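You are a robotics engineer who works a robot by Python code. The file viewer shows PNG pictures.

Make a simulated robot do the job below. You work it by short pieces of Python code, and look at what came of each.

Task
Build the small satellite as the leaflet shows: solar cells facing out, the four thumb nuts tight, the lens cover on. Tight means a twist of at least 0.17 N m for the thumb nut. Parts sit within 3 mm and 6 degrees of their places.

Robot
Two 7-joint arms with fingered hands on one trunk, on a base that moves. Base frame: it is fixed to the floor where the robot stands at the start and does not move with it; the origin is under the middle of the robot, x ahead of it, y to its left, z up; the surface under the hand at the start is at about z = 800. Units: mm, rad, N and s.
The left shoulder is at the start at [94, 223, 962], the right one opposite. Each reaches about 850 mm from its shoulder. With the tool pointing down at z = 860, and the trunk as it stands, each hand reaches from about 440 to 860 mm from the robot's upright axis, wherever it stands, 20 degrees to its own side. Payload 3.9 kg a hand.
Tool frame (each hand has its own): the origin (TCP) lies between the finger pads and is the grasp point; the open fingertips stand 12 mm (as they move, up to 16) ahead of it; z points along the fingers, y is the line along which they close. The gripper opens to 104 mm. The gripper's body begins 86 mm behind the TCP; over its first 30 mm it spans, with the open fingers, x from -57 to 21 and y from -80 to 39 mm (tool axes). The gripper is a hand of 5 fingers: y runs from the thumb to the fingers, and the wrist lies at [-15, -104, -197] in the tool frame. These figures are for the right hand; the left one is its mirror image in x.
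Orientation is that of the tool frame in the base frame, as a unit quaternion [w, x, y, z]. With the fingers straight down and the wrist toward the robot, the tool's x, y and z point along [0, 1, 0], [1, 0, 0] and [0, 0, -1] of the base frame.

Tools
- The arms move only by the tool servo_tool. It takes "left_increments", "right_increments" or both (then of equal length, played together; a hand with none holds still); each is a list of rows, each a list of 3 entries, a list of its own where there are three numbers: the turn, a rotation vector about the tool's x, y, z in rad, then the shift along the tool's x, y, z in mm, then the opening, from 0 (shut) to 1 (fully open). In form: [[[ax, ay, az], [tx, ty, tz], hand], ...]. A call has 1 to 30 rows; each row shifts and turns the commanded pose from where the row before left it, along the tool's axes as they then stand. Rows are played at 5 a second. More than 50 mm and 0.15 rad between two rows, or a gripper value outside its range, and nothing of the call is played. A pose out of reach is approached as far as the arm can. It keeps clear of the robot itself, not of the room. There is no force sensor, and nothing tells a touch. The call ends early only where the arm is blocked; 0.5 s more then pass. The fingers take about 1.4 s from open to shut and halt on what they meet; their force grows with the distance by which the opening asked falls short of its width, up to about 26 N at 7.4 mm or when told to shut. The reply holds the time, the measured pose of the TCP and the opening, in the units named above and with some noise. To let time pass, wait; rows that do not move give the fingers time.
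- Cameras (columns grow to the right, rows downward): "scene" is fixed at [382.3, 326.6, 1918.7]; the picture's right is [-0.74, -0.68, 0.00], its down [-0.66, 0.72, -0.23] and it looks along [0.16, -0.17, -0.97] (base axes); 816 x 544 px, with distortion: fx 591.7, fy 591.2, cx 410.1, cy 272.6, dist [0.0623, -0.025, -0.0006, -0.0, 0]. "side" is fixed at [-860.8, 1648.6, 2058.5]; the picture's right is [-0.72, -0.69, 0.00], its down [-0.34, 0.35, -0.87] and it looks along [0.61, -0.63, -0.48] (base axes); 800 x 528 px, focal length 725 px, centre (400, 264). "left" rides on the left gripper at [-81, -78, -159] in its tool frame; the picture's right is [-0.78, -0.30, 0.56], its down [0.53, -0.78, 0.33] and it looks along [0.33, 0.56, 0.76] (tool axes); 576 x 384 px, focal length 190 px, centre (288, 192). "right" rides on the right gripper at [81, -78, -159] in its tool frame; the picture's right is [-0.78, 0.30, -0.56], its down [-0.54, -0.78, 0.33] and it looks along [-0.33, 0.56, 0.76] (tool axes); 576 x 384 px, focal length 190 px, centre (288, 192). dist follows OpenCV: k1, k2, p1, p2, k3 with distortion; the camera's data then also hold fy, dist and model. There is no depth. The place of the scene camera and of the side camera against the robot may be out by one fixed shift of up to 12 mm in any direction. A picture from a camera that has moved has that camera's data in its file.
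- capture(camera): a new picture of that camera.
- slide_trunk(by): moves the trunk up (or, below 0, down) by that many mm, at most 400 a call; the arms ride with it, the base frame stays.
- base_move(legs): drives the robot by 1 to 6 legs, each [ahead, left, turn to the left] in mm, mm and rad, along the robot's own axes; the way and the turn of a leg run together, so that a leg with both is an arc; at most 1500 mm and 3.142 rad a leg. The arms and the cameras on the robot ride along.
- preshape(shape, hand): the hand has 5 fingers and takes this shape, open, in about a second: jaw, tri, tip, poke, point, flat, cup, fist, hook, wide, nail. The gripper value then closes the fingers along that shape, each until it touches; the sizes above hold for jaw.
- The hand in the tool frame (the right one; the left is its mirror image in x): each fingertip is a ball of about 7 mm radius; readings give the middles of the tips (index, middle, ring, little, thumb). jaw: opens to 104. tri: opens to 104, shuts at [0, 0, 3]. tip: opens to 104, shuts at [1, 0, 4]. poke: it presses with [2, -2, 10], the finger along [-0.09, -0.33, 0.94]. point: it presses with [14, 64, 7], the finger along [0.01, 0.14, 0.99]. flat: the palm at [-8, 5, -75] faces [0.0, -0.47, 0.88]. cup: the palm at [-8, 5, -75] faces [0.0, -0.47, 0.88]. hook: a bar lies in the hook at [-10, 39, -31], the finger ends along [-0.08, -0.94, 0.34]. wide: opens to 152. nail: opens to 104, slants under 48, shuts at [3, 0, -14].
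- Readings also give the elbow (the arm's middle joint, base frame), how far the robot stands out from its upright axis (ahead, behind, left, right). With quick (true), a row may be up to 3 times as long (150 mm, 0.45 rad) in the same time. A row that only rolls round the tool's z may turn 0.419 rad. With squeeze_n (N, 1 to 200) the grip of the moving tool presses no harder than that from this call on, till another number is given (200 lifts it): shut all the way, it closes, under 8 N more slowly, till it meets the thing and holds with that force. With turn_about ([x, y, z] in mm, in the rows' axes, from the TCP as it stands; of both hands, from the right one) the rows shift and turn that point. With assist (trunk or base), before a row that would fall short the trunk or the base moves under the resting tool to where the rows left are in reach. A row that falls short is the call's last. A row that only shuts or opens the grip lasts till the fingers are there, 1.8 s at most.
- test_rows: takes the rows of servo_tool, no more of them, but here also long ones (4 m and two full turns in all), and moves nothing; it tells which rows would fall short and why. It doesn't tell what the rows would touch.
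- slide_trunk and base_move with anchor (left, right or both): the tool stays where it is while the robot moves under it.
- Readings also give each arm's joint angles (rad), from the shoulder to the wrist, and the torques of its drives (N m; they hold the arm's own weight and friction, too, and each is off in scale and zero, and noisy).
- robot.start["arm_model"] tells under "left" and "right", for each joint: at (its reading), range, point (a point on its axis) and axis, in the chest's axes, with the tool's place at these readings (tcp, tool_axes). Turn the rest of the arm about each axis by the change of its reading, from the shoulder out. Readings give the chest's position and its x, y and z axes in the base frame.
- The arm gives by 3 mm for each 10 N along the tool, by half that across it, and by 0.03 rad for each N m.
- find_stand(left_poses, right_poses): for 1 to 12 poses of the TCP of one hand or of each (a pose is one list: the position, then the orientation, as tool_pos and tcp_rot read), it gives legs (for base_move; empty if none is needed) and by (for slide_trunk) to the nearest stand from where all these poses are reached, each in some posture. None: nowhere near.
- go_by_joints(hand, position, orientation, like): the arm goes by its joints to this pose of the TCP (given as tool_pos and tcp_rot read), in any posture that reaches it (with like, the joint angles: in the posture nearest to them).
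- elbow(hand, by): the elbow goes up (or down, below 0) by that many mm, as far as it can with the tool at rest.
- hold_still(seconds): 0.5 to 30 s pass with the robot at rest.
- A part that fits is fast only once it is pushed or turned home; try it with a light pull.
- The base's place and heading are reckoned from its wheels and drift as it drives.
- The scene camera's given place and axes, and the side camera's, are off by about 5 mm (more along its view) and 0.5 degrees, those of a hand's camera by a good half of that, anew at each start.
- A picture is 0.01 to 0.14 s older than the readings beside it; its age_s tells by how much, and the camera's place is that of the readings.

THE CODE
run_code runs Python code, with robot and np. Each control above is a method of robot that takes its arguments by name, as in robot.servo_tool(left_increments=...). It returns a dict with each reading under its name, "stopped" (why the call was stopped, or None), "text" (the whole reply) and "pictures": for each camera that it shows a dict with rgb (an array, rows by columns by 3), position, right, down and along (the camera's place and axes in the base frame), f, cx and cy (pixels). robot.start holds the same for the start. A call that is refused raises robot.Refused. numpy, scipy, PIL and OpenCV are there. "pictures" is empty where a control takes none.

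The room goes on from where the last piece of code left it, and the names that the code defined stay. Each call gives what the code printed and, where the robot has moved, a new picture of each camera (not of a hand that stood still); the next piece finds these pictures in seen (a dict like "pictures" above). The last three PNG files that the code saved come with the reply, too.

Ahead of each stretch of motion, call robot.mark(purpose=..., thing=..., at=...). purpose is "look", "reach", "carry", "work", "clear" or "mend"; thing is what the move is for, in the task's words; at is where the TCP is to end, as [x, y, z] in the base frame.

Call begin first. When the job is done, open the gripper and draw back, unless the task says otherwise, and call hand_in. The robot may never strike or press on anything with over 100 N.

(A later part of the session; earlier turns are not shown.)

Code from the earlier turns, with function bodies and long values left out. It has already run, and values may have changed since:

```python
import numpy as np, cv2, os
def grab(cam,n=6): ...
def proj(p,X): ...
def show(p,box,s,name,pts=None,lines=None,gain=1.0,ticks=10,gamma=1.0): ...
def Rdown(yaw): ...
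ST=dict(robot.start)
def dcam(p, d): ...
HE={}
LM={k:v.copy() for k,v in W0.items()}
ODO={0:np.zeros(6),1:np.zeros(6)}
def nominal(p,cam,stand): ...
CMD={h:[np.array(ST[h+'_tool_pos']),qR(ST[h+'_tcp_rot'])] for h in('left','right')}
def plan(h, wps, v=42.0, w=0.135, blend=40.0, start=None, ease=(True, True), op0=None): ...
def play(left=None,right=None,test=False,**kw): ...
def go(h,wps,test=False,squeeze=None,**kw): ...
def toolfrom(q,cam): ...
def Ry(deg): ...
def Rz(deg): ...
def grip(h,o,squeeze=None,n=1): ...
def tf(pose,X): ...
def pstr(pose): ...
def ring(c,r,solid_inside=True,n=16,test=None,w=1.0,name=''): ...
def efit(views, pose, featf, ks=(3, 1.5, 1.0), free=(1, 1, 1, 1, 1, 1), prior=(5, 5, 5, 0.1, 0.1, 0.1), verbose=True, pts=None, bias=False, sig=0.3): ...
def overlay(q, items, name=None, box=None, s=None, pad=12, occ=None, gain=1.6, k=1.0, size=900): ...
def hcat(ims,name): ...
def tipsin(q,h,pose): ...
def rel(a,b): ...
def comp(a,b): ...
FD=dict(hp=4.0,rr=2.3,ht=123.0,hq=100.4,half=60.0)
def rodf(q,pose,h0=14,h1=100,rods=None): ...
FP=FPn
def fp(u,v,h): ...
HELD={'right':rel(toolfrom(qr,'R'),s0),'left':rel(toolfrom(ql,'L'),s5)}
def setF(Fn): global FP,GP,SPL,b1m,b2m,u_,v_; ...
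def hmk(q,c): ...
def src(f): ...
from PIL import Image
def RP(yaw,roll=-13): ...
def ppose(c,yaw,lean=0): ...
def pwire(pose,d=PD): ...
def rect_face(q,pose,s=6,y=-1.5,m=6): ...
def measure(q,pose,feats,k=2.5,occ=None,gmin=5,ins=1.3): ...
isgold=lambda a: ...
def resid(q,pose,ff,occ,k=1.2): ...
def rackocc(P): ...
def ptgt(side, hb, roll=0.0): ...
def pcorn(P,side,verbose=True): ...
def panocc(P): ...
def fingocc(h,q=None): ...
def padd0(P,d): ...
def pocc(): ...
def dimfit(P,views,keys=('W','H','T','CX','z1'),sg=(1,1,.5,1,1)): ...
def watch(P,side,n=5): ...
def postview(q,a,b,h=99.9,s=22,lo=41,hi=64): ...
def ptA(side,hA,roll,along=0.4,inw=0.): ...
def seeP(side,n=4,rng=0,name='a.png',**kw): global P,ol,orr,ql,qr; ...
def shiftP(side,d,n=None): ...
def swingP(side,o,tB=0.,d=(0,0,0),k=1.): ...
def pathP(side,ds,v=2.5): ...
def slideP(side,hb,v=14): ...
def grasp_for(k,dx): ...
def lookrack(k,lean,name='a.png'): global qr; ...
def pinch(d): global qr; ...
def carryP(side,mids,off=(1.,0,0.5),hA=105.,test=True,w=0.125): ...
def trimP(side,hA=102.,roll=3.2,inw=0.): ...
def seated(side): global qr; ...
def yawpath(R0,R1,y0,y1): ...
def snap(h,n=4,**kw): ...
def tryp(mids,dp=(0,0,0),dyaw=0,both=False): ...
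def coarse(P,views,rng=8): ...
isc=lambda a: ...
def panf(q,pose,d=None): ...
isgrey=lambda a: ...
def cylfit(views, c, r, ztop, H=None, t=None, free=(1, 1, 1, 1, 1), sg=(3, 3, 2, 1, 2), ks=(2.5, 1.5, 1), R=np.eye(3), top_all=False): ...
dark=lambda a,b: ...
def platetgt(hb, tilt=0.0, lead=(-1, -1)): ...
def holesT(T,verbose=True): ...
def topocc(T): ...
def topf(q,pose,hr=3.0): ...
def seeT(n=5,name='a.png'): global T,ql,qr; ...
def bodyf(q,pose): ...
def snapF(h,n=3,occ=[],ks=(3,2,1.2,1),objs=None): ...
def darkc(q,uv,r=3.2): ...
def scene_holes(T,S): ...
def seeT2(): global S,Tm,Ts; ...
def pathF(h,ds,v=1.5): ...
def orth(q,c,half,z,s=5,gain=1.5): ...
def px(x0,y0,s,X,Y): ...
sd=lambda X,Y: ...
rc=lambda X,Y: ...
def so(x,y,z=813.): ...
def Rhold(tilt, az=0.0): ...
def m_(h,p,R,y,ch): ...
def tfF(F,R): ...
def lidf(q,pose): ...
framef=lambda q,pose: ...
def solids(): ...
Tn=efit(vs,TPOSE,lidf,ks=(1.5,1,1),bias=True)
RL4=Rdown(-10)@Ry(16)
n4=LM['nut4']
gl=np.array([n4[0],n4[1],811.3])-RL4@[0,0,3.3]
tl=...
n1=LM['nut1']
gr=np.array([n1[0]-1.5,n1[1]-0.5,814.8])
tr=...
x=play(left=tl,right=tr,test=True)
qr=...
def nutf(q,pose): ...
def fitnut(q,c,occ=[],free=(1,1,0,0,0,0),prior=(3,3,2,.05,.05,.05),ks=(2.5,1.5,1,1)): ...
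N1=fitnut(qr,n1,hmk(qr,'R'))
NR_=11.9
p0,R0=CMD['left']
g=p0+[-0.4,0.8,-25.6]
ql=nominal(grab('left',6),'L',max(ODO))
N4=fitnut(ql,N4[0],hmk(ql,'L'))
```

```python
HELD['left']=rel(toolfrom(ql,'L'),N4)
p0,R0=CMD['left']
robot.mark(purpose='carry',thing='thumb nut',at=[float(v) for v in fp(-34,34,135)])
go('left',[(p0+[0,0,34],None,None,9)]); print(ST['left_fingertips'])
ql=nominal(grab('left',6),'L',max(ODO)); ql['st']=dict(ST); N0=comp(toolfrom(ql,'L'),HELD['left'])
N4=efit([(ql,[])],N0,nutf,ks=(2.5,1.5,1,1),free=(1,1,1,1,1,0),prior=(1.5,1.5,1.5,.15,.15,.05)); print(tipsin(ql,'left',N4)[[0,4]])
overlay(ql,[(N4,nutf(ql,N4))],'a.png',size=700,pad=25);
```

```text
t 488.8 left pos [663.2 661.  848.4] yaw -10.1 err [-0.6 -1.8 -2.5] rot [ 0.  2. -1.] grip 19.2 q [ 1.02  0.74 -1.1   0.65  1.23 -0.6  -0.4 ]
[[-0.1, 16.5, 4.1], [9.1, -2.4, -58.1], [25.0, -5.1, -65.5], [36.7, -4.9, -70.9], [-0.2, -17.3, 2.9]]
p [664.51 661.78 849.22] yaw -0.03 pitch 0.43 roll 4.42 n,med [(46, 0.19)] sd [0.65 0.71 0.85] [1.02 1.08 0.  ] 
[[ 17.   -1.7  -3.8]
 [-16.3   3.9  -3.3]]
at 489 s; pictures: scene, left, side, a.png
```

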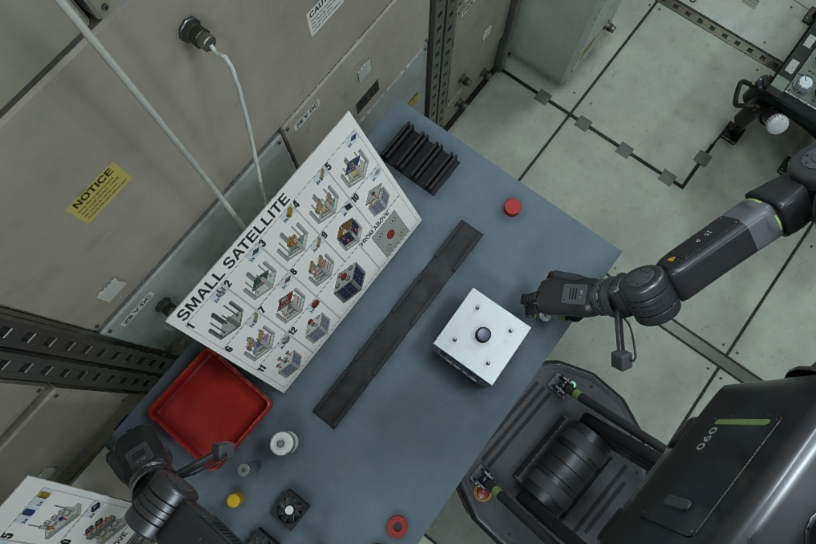

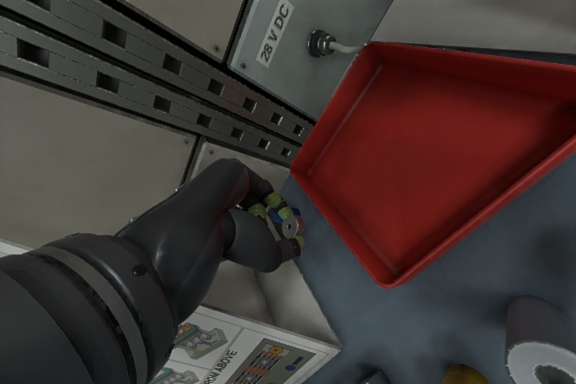

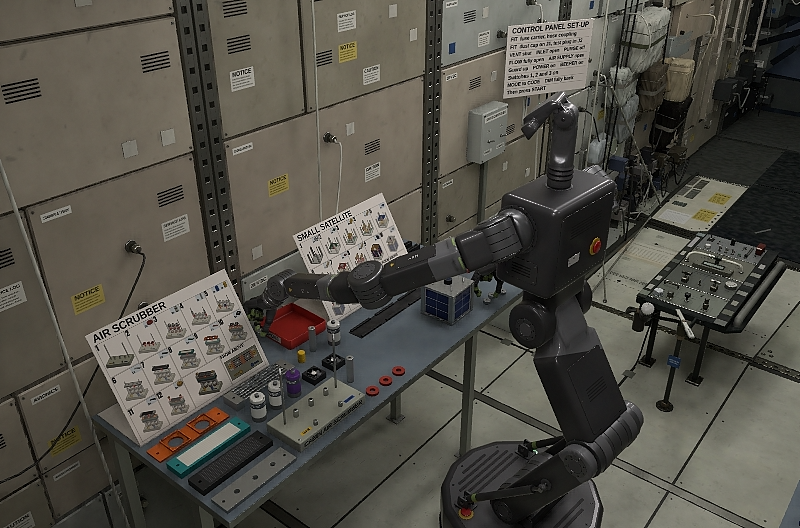

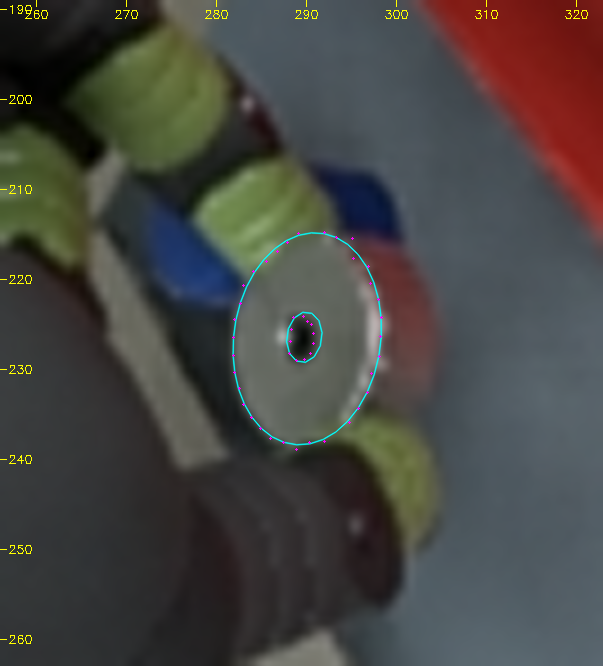

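```python
NH=13.75
def nuttgt(rod,hb): return fp(rod[0],rod[1],hb+NH)
RN=Rz(-65)@CMD['left'][1]; pN=nuttgt((-34,34),FD['ht']+5)-RN@HELD['left'][0]-[0.3,-1.5,-2]
p0,R0=CMD['left']; Rm=yawpath(R0,RN,-10,-75)
wp=[(p0+[-8,-12,95],None,None,30),(np.array([390,270,975.]),Rm(.9),None,40),(pN+[0,5,18],RN,None,26),(pN,RN,None,9)]
x=go('left',wp,blend=[40,45,12],w=0.13,test=True)
if 'every row is in reach' in x:
    robot.mark(purpose='carry',thing='thumb nut',at=[float(v) for v in pN])
    go('left',wp,blend=[40,45,12],w=0.13); print(ST['left_fingertips'])
    ql=snapF('left',5); qr=snapF('right',5,fingocc('left',ql)); N=comp(toolfrom(ql,'L'),HELD['left'])
    c=[]
    for q in(ql,qr):
        uv=proj(q,N[0]-[0,0,12])[0]; an=np.linspace(0,6.29,37); C=np.c_[np.cos(an),np.sin(an),0*an]
        L=[proj(q,tf(N,C*12)),proj(q,tf(N,C*12-[0,0,10])),(proj(q,tf(FP,C*2.3+[-34,34,FD['ht']])),(255,0,255))]
        c.append(show(q,(uv[0]-32,uv[1]-32,uv[0]+32,uv[1]+32),12,None,gain=1.6,ticks=10,lines=L))
    hcat(c,'a.png')
```

```text
22 rows; every row is in reach
left fingertips at the last pose, as now bent (base frame): [[353.0, 161.0, 937.0], [340.0, 176.0, 999.0], [353.0, 182.0, 1010.0], [362.0, 185.0, 1018.0], [344.0, 192.0, 938.0]]
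t 494.2 left pos [347.7 176.7 940.7] yaw -74.9 err [-0.7 -0.4 -2.6] rot [-2. -2.  1.] grip 18.9 q [ 0.91  0.7  -1.39  2.34  0.62 -1.15  0.2 ]
[[-0.1, 16.5, 4.1], [9.1, -2.4, -58.1], [25.0, -5.1, -65.5], [36.7, -4.9, -70.9], [-0.2, -17.3, 2.9]]
camfit L edges 208 0.16 holes 3 moved [1.47 0.55 0.51]
left seen [348.6 176.6 941.2] yaw -75.23 minus cmd [ 0.2 -0.5 -2.1] [-2.1  0.8 -4. ]
camfit R edges 296 0.11 holes 2 moved [0.94 0.21 1.96]
right seen [322.9  18.7 841.8] yaw 30.19 minus cmd [ 0.3 -0.5  1. ] [0.3 5.4 3.3]
at 494 s; pictures: scene, left, side, a.png
```

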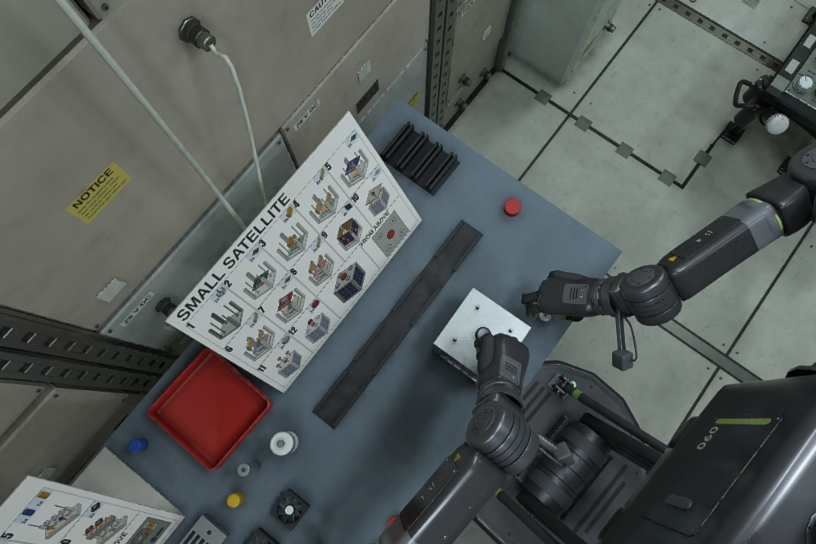

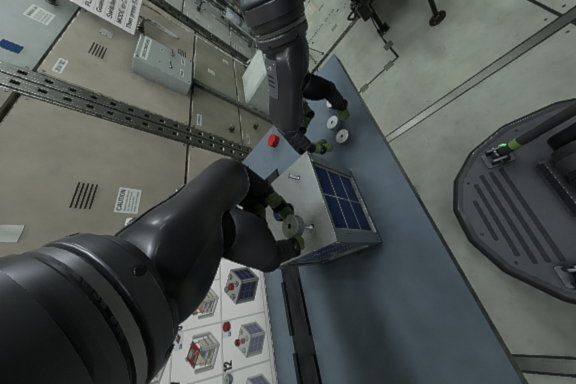

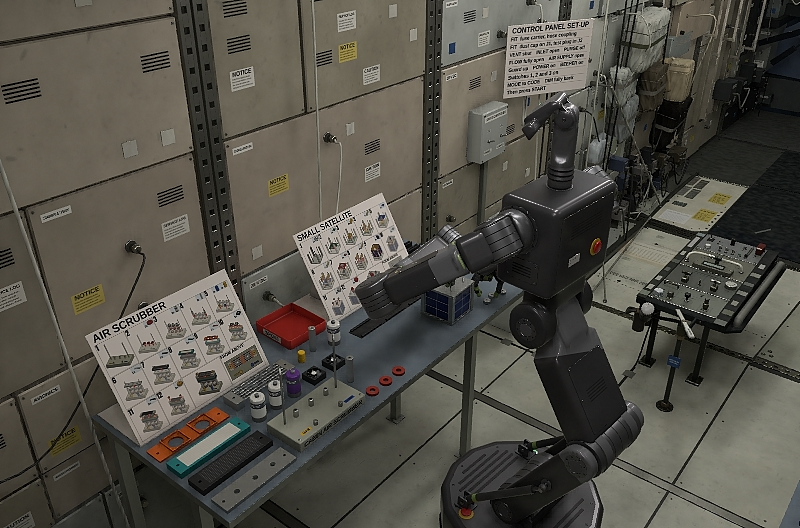

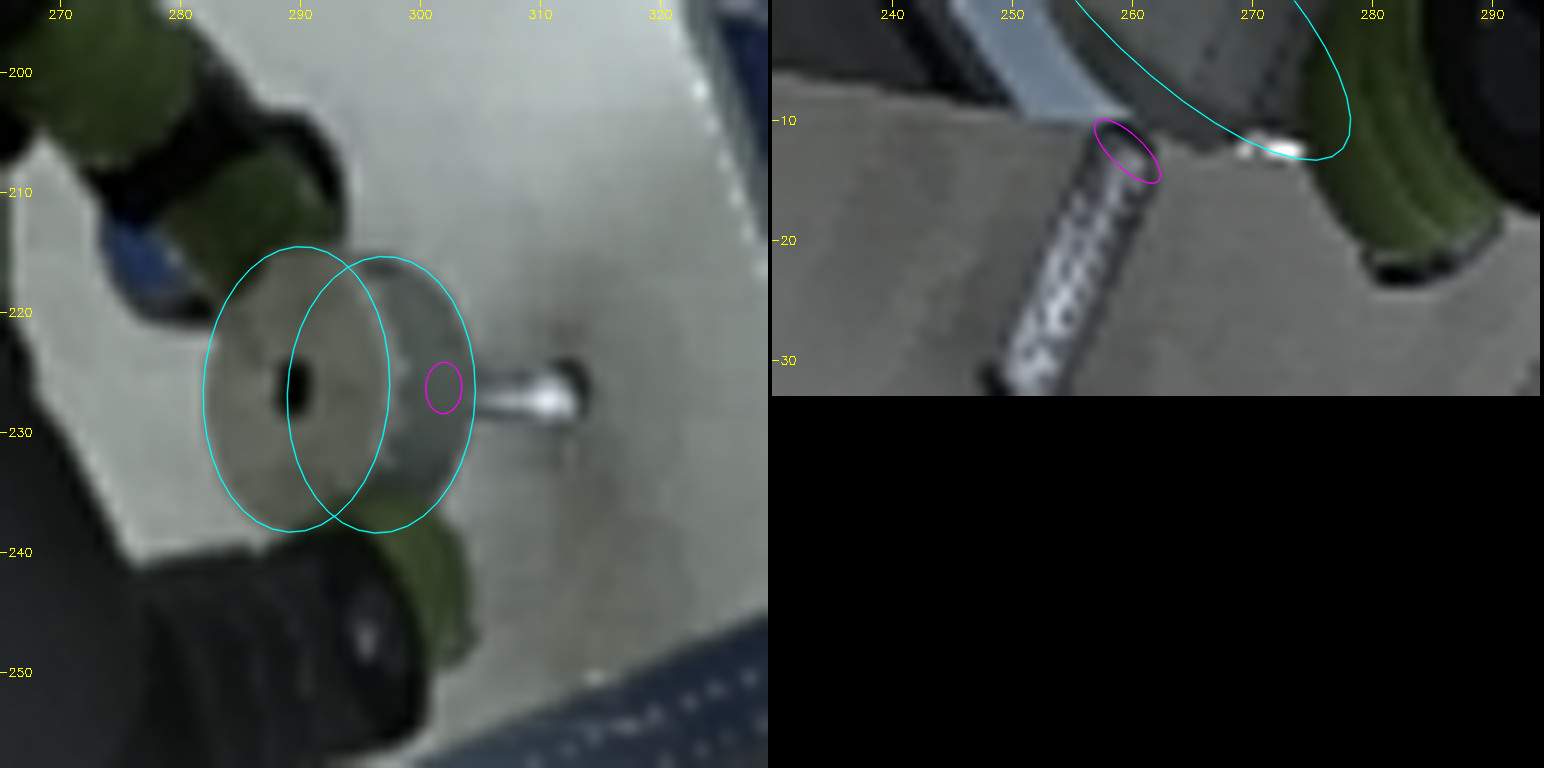

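```python
static=['nut1','nut2','nut3']
NL=(-34,34)
ql=snapF('left',8); qr=snapF('right',8)
p,R=toolfrom(ql,'L'); nut=comp((p,R),HELD['left']); print('nut',pstr(nut),'rod',fp(*NL,122.8))
c1=overlay(ql,[(nut,nutf(ql,nut)),(FP,rodf(ql,FP,106,122))],None,box=np.r_[proj(ql,nut[0])[0]-40,proj(ql,nut[0])[0]+40],k=0,size=700)
c2=show(ql,np.r_[proj(ql,nut[0])[0]-40,proj(ql,nut[0])[0]+40],8,None,gain=1.6)
hcat([c1,c2],'a.png')
Image.fromarray(np.vstack([ql['rgb'],qr['rgb']])).resize((576*2,384*4)).save('b.png')
print(proj(qr,fp(*NL,122.8)))
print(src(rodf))
```

```text
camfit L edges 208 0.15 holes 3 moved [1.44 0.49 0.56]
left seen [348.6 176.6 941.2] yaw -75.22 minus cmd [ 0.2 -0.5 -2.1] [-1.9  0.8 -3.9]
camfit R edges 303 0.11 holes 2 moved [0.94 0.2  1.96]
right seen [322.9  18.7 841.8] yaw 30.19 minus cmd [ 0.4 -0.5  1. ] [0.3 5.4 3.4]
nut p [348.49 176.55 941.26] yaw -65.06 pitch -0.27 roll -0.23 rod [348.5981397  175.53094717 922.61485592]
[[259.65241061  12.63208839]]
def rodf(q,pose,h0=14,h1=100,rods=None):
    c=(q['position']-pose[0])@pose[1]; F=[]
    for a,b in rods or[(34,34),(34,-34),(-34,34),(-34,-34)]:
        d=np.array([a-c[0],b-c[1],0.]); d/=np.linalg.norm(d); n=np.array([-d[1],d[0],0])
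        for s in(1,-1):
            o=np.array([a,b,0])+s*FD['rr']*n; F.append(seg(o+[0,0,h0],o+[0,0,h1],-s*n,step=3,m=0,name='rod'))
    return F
at 494 s; pictures: a.png, b.png
```

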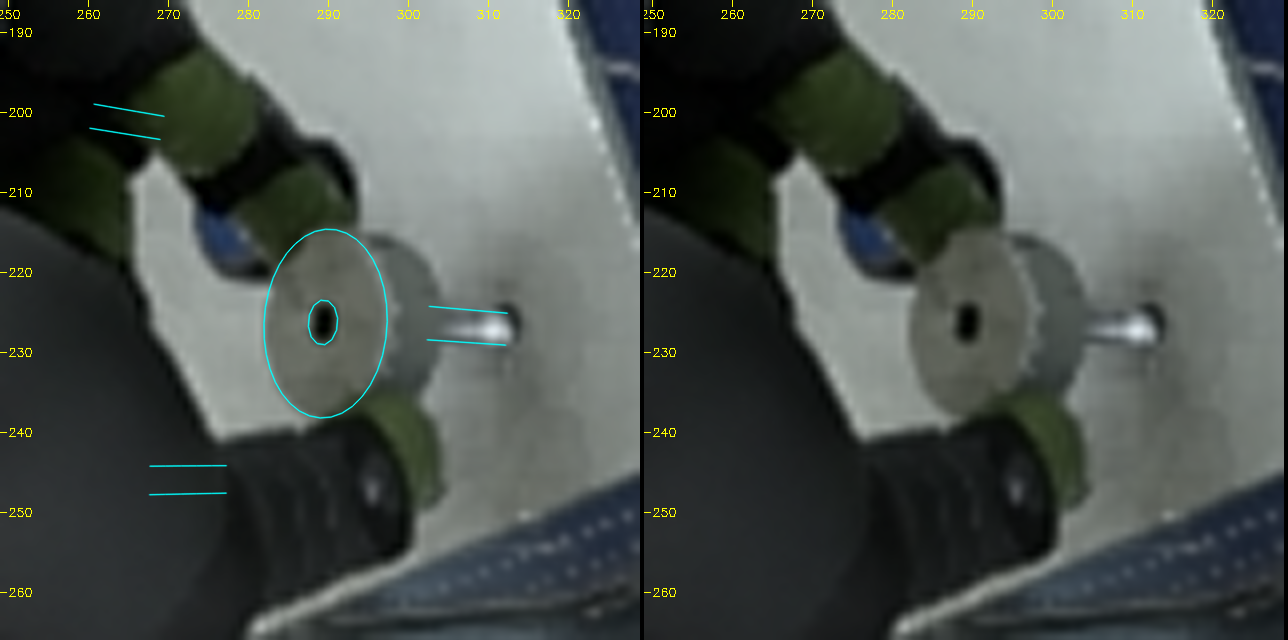

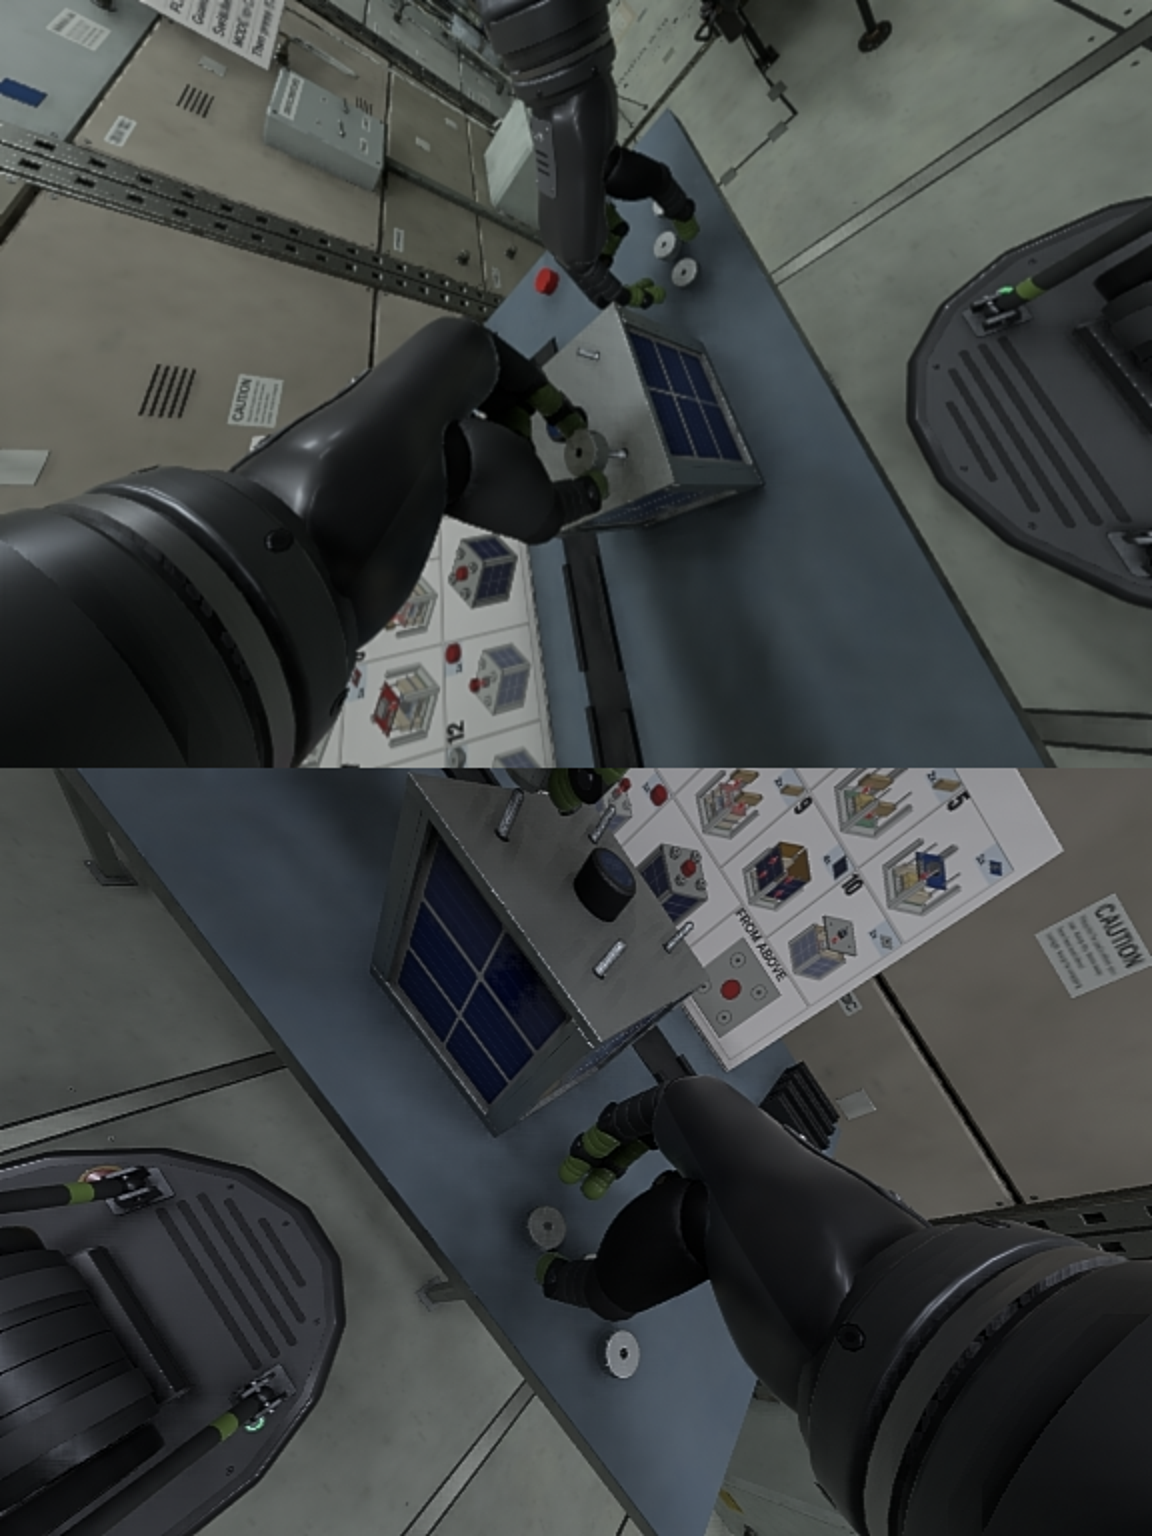

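```python
Fs=[ring((0,0,-10),12,True,36,name='b'),ring((0,0,-13.75),6,True,36,name='h')]
c1=overlay(qr,[(nut,Fs),(FP,rodf(qr,FP,106,122))],None,box=(230,0,330,70),k=0,size=900,gain=2.5)
c2=show(qr,(230,0,330,70),9,None,gain=2.5)
Image.fromarray(np.vstack([c1,c2])).save('a.png')
qs=dcam(grab('scene',6),HE['S']); u=proj(qs,fp(0,0,106))[0]
show(qs,(u[0]-90,u[1]-70,u[0]+90,u[1]+70),6,'b.png',gain=1.3)
```

```text
at 494 s; pictures: a.png, b.png
```

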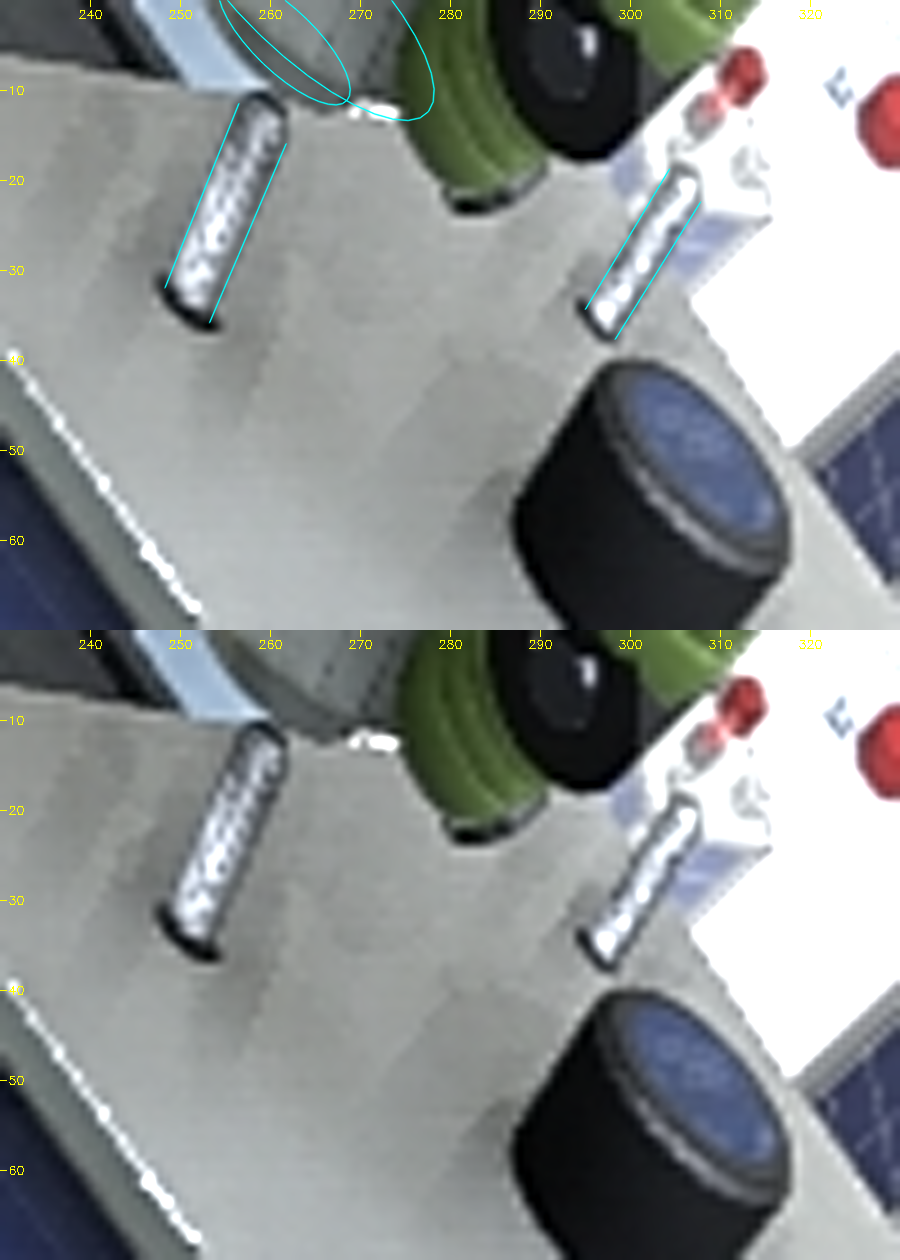

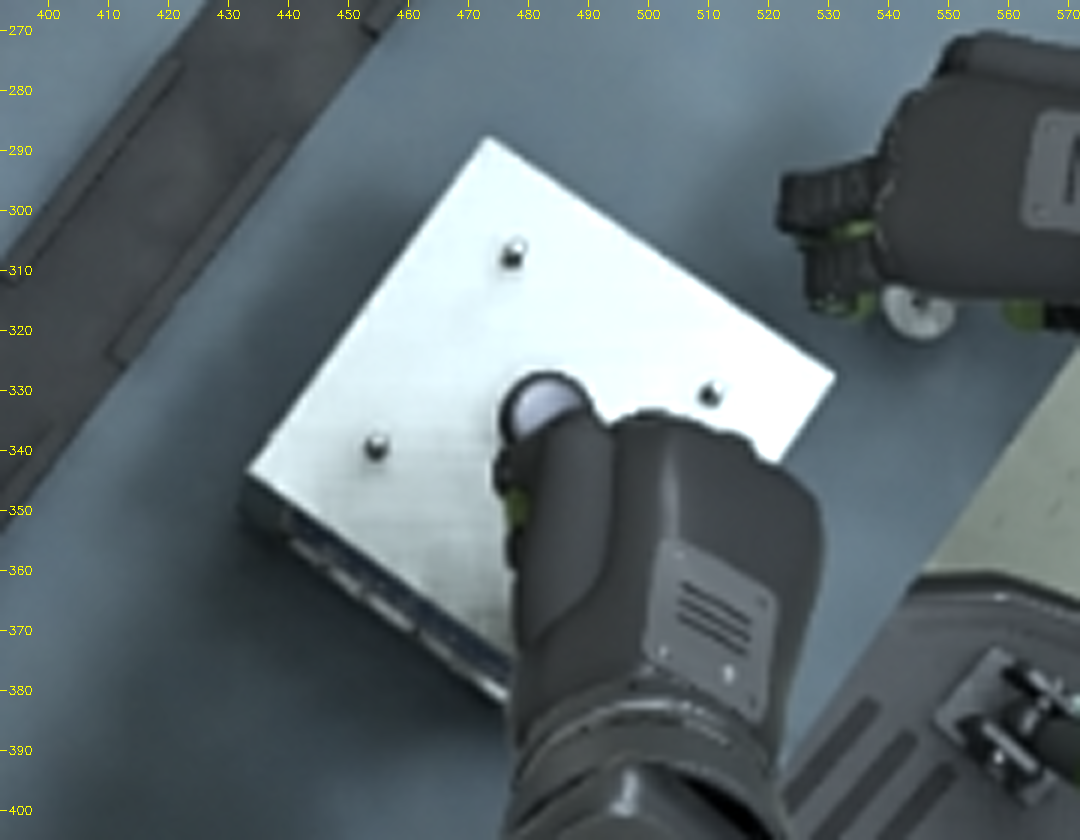

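```python
robot.mark(purpose='carry',thing='thumb nut',at=[348.6,175.7,932.5])
p0=CMD['left'][0].copy()
go('left',[(p0+[0,-0.9,-2.5],None,None,2.0),(p0+[0,-0.9,-8.7],None,None,2.0)],blend=1)
def nutview(h,rod,name='a.png',n=5,occ=[]):
    q=snapF(h,n,occ); p,R=toolfrom(q,h[0].upper()); nut=comp((p,R),HELD[h]); 
    d=(nut[0]-fp(rod[0],rod[1],0))@FP[1]; print('nut by hand rel rod',d.round(2),pstr(nut))
    b=np.r_[proj(q,nut[0])[0]-35,proj(q,nut[0])[0]+35]
    c1=overlay(q,[(nut,nutf(q,nut)),(FP,rodf(q,FP,106,122,[rod]))],None,box=b,k=0,size=630); c2=show(q,b,9,None,gain=1.6); hcat([c1,c2],name); return q,nut
ql,nut=nutview('left',NL)
qr=snapF('right',5)
c1=overlay(qr,[(nut,Fs),(FP,rodf(qr,FP,106,122))],None,box=(230,0,330,50),k=0,size=900,gain=2.5)
c2=show(qr,(230,0,330,50),9,None,gain=2.5)
Image.fromarray(np.vstack([c1,c2])).save('b.png')
```

```text
t 495.6 left pos [348.1 173.5 932. ] yaw -75.0 err [-0.3 -2.7 -2.6] rot [ 0. -2. -1.] grip 18.9 q [ 0.89  0.7  -1.4   2.33  0.6  -1.14  0.2 ]
camfit L edges 201 0.15 holes 2 moved [1.26 0.65 0.71]
left seen [348.9 175.4 933. ] yaw -75.16 minus cmd [ 0.4 -0.8 -1.6] [-2.6  2.  -2.8]
nut by hand rel rod [  0.11  -0.2  133.29] p [348.73 175.35 933.11] yaw -64.99 pitch -0.28 roll -0.30
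camfit R edges 285 0.13 holes 2 moved [0.85 0.35 2.02]
right seen [322.8  18.8 841.8] yaw 30.14 minus cmd [ 0.2 -0.4  1. ] [0.4 5.4 2.4]
at 496 s; pictures: scene, left, side, a.png, b.png
```

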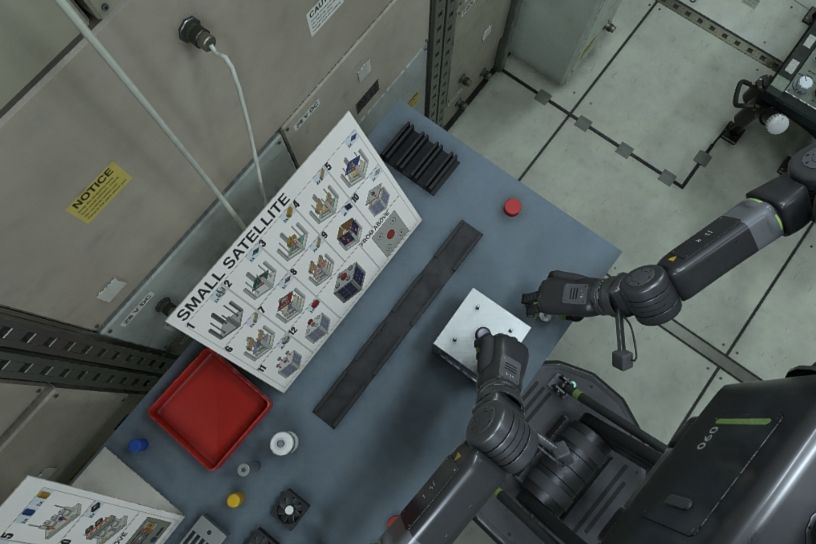

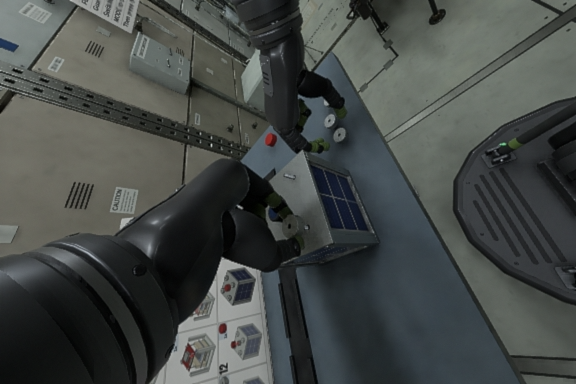

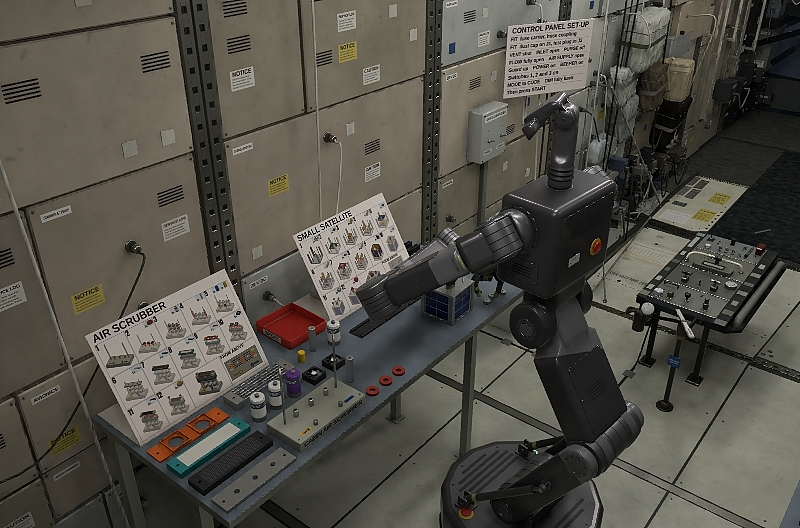

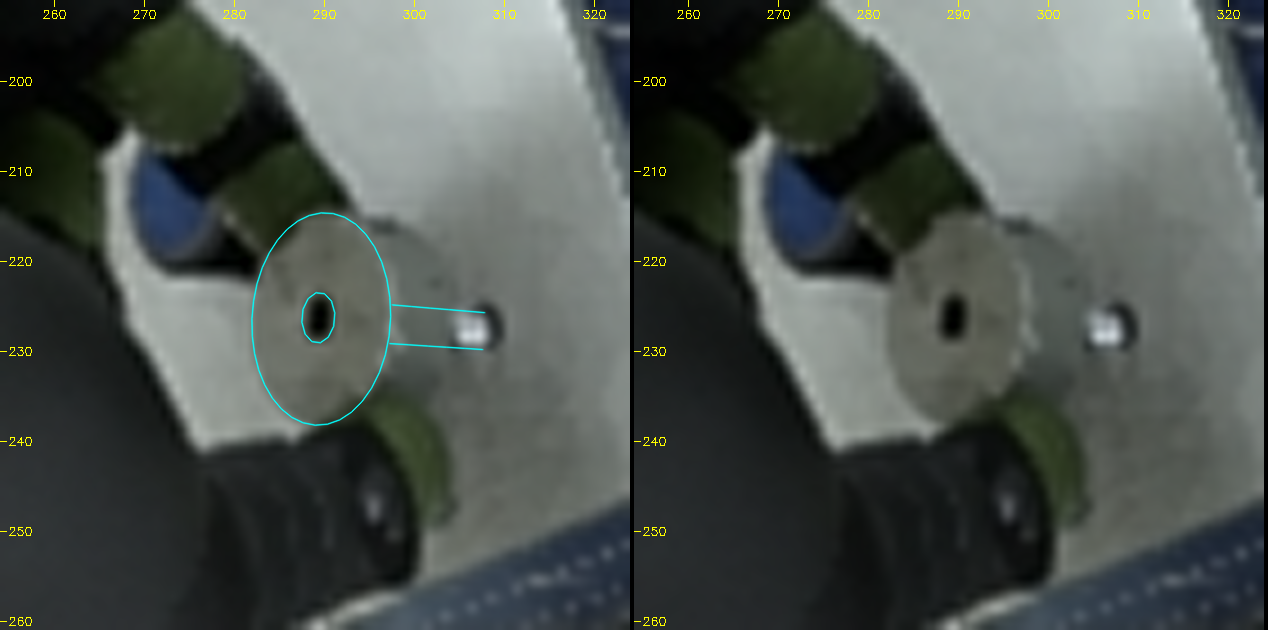

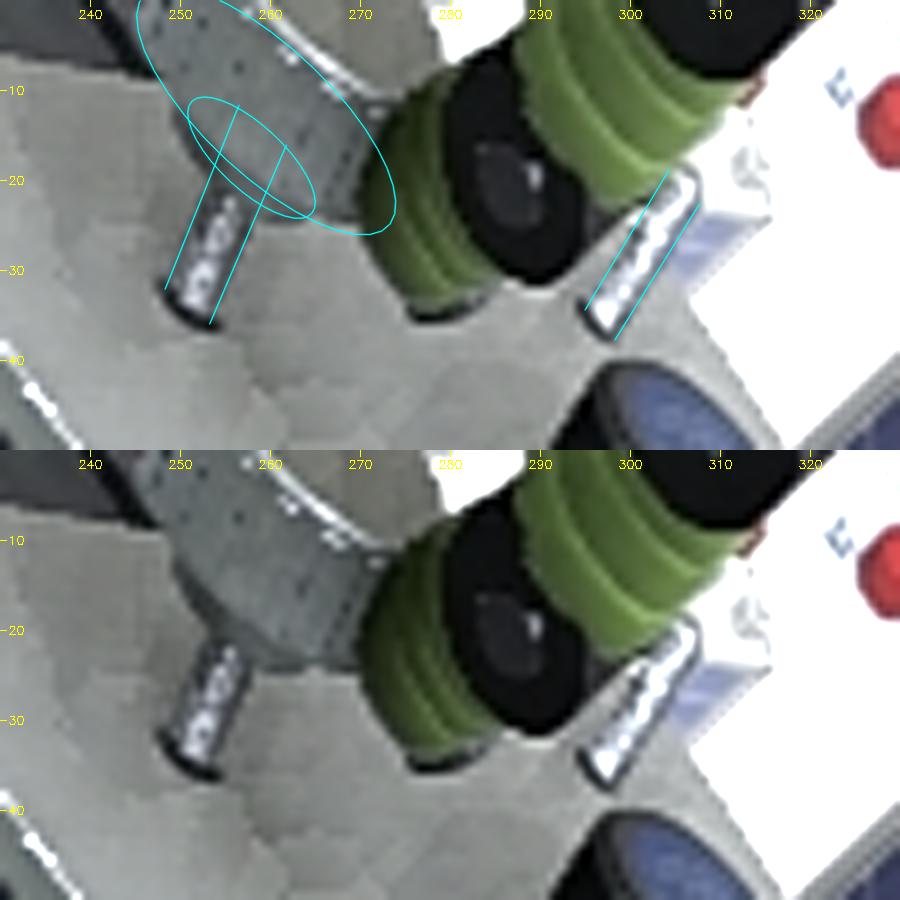

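```python
p0=CMD['left'][0].copy()
go('left',[(p0+[0,0,-6],None,None,2.0)],blend=1)
ql,nut=nutview('left',NL)
qr=snapF('right',5)
c1=overlay(qr,[(nut,Fs),(FP,rodf(qr,FP,106,122))],None,box=(230,0,330,50),k=0,size=900,gain=2.5)
c2=show(qr,(230,0,330,50),9,None,gain=2.5)
Image.fromarray(np.vstack([c1,c2])).save('b.png')
```

```text
t 496.9 left pos [346.9 175.4 926.6] yaw -75.0 err [-1.5 -0.8 -2. ] rot [ 0. -2. -1.] grip 18.8 q [ 0.88  0.7  -1.4   2.32  0.59 -1.13  0.2 ]
camfit L edges 198 0.1 holes 2 moved [0.81 0.21 0.35]
left seen [348.5 175.  927.4] yaw -75.10 minus cmd [ 0.1 -1.2 -1.2] [-1.1  3.7 -1.7]
nut by hand rel rod [ -0.31  -0.58 127.61] p [348.35 174.92 927.42] yaw -64.93 pitch -0.16 roll -0.36
camfit R edges 284 0.12 holes 2 moved [0.87 0.35 2.02]
right seen [322.8  18.9 841.8] yaw 30.15 minus cmd [ 0.3 -0.4  1. ] [0.2 5.5 2.6]
at 497 s; pictures: scene, left, side, a.png, b.png
```

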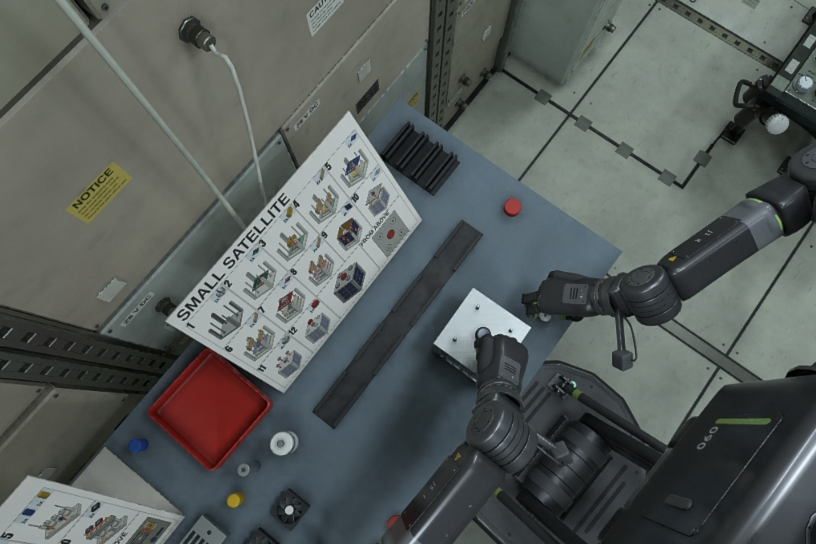

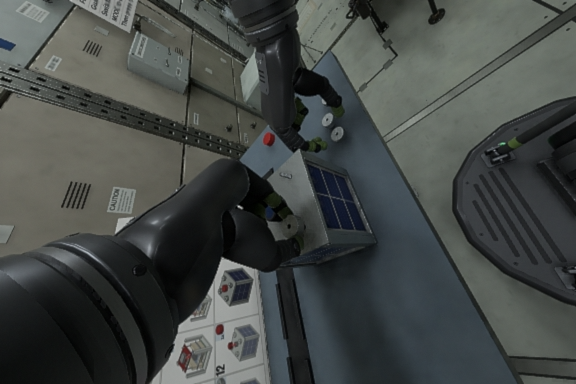

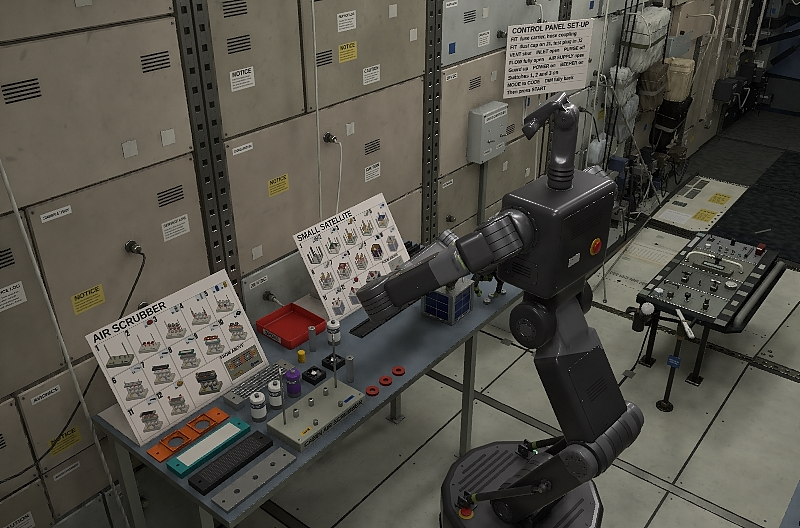

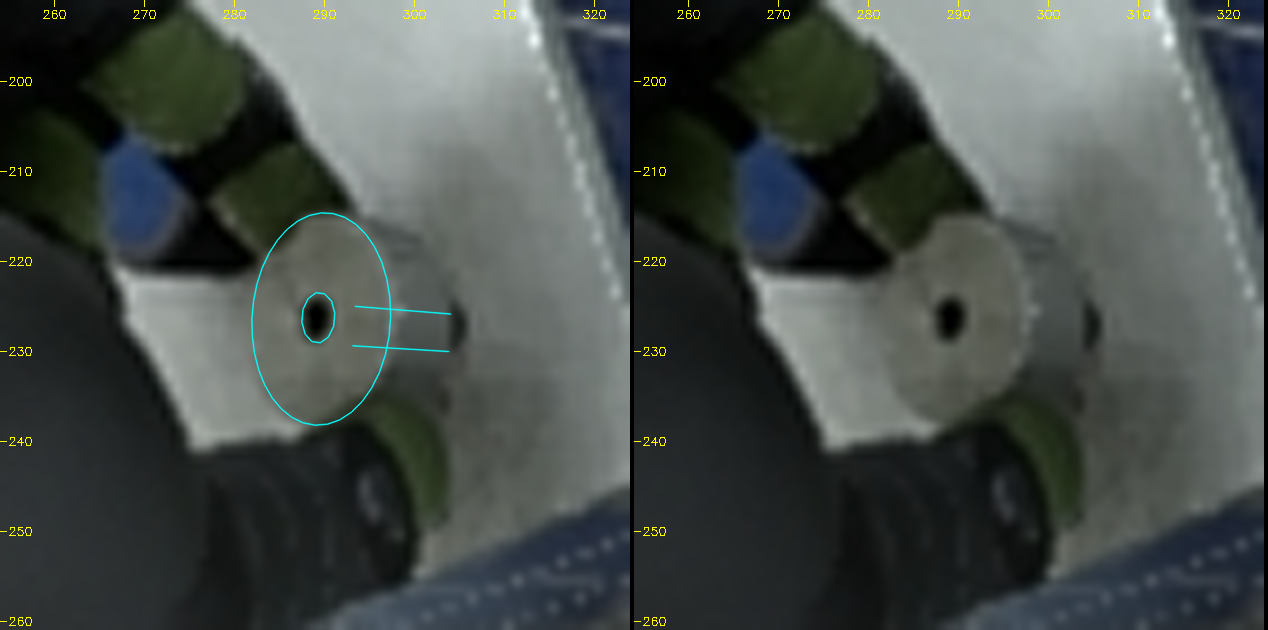

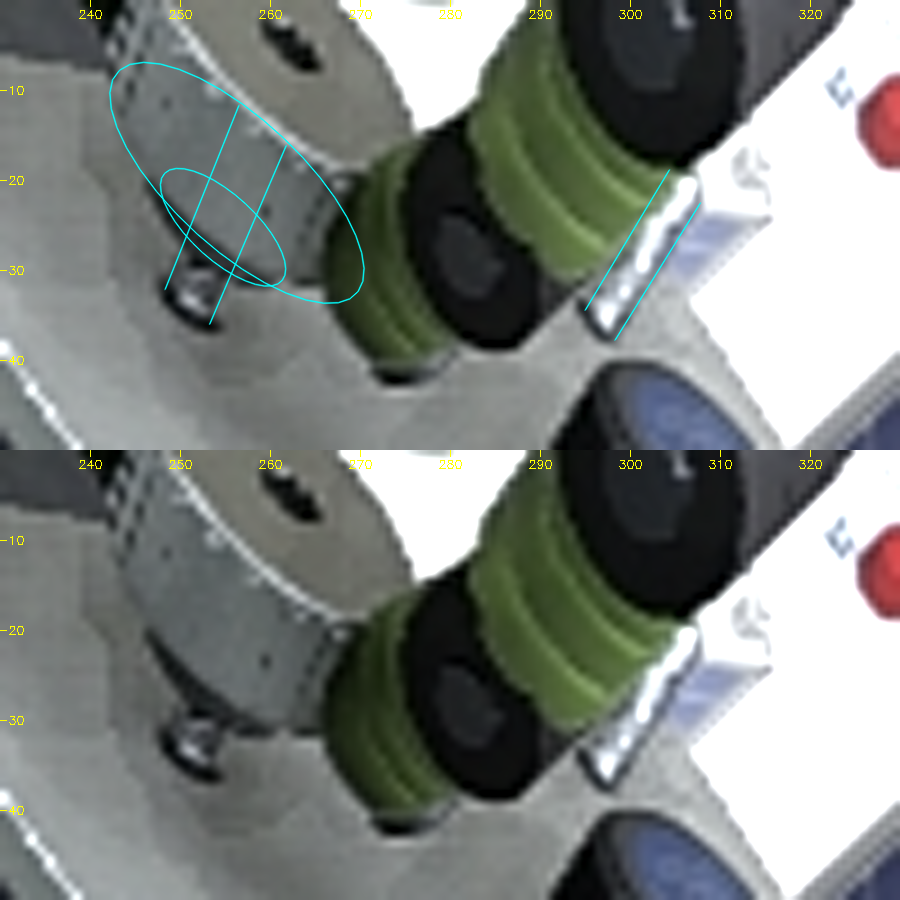

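```python
p0=CMD['left'][0].copy()
go('left',[(p0+[0.1,0.4,-4.5],None,None,2.0)],blend=1)
ql,nut=nutview('left',NL)
qr=snapF('right',5)
Fs=[ring((0,0,0),12,True,36,name='b'),ring((0,0,0),2.85,True,36,name='b'),ring((0,0,-10),12,True,36,name='b'),ring((0,0,-13.75),7,True,36,name='h')]
c1=overlay(qr,[(nut,Fs),(FP,rodf(qr,FP,106,122))],None,box=(230,0,330,50),k=0,size=900,gain=2.5)
c2=show(qr,(230,0,330,50),9,None,gain=2.5)
Image.fromarray(np.vstack([c1,c2])).save('b.png')
```

```text
t 498.2 left pos [346.5 175.9 923.9] yaw -74.9 err [-2.  -0.7 -0.2] rot [-2. -4.  1.] grip 18.2 q [ 0.87  0.7  -1.41  2.32  0.57 -1.12  0.2 ]
camfit L edges 191 0.12 holes 2 moved [ 0.75 -0.71  0.92]
left seen [348.6 175.2 923.4] yaw -75.05 minus cmd [ 0.1 -1.4 -0.7] [-0.6  2.2 -0.9]
nut by hand rel rod [ -0.14  -0.39 123.66] p [348.5  175.12 923.47] yaw -64.89 pitch -0.17 roll -0.27
camfit R edges 282 0.12 holes 2 moved [0.82 0.24 2.08]
right seen [322.9  18.6 841.8] yaw 30.18 minus cmd [ 0.4 -0.6  1. ] [0.2 5.5 3.2]
at 498 s; pictures: scene, left, side, a.png, b.png
```

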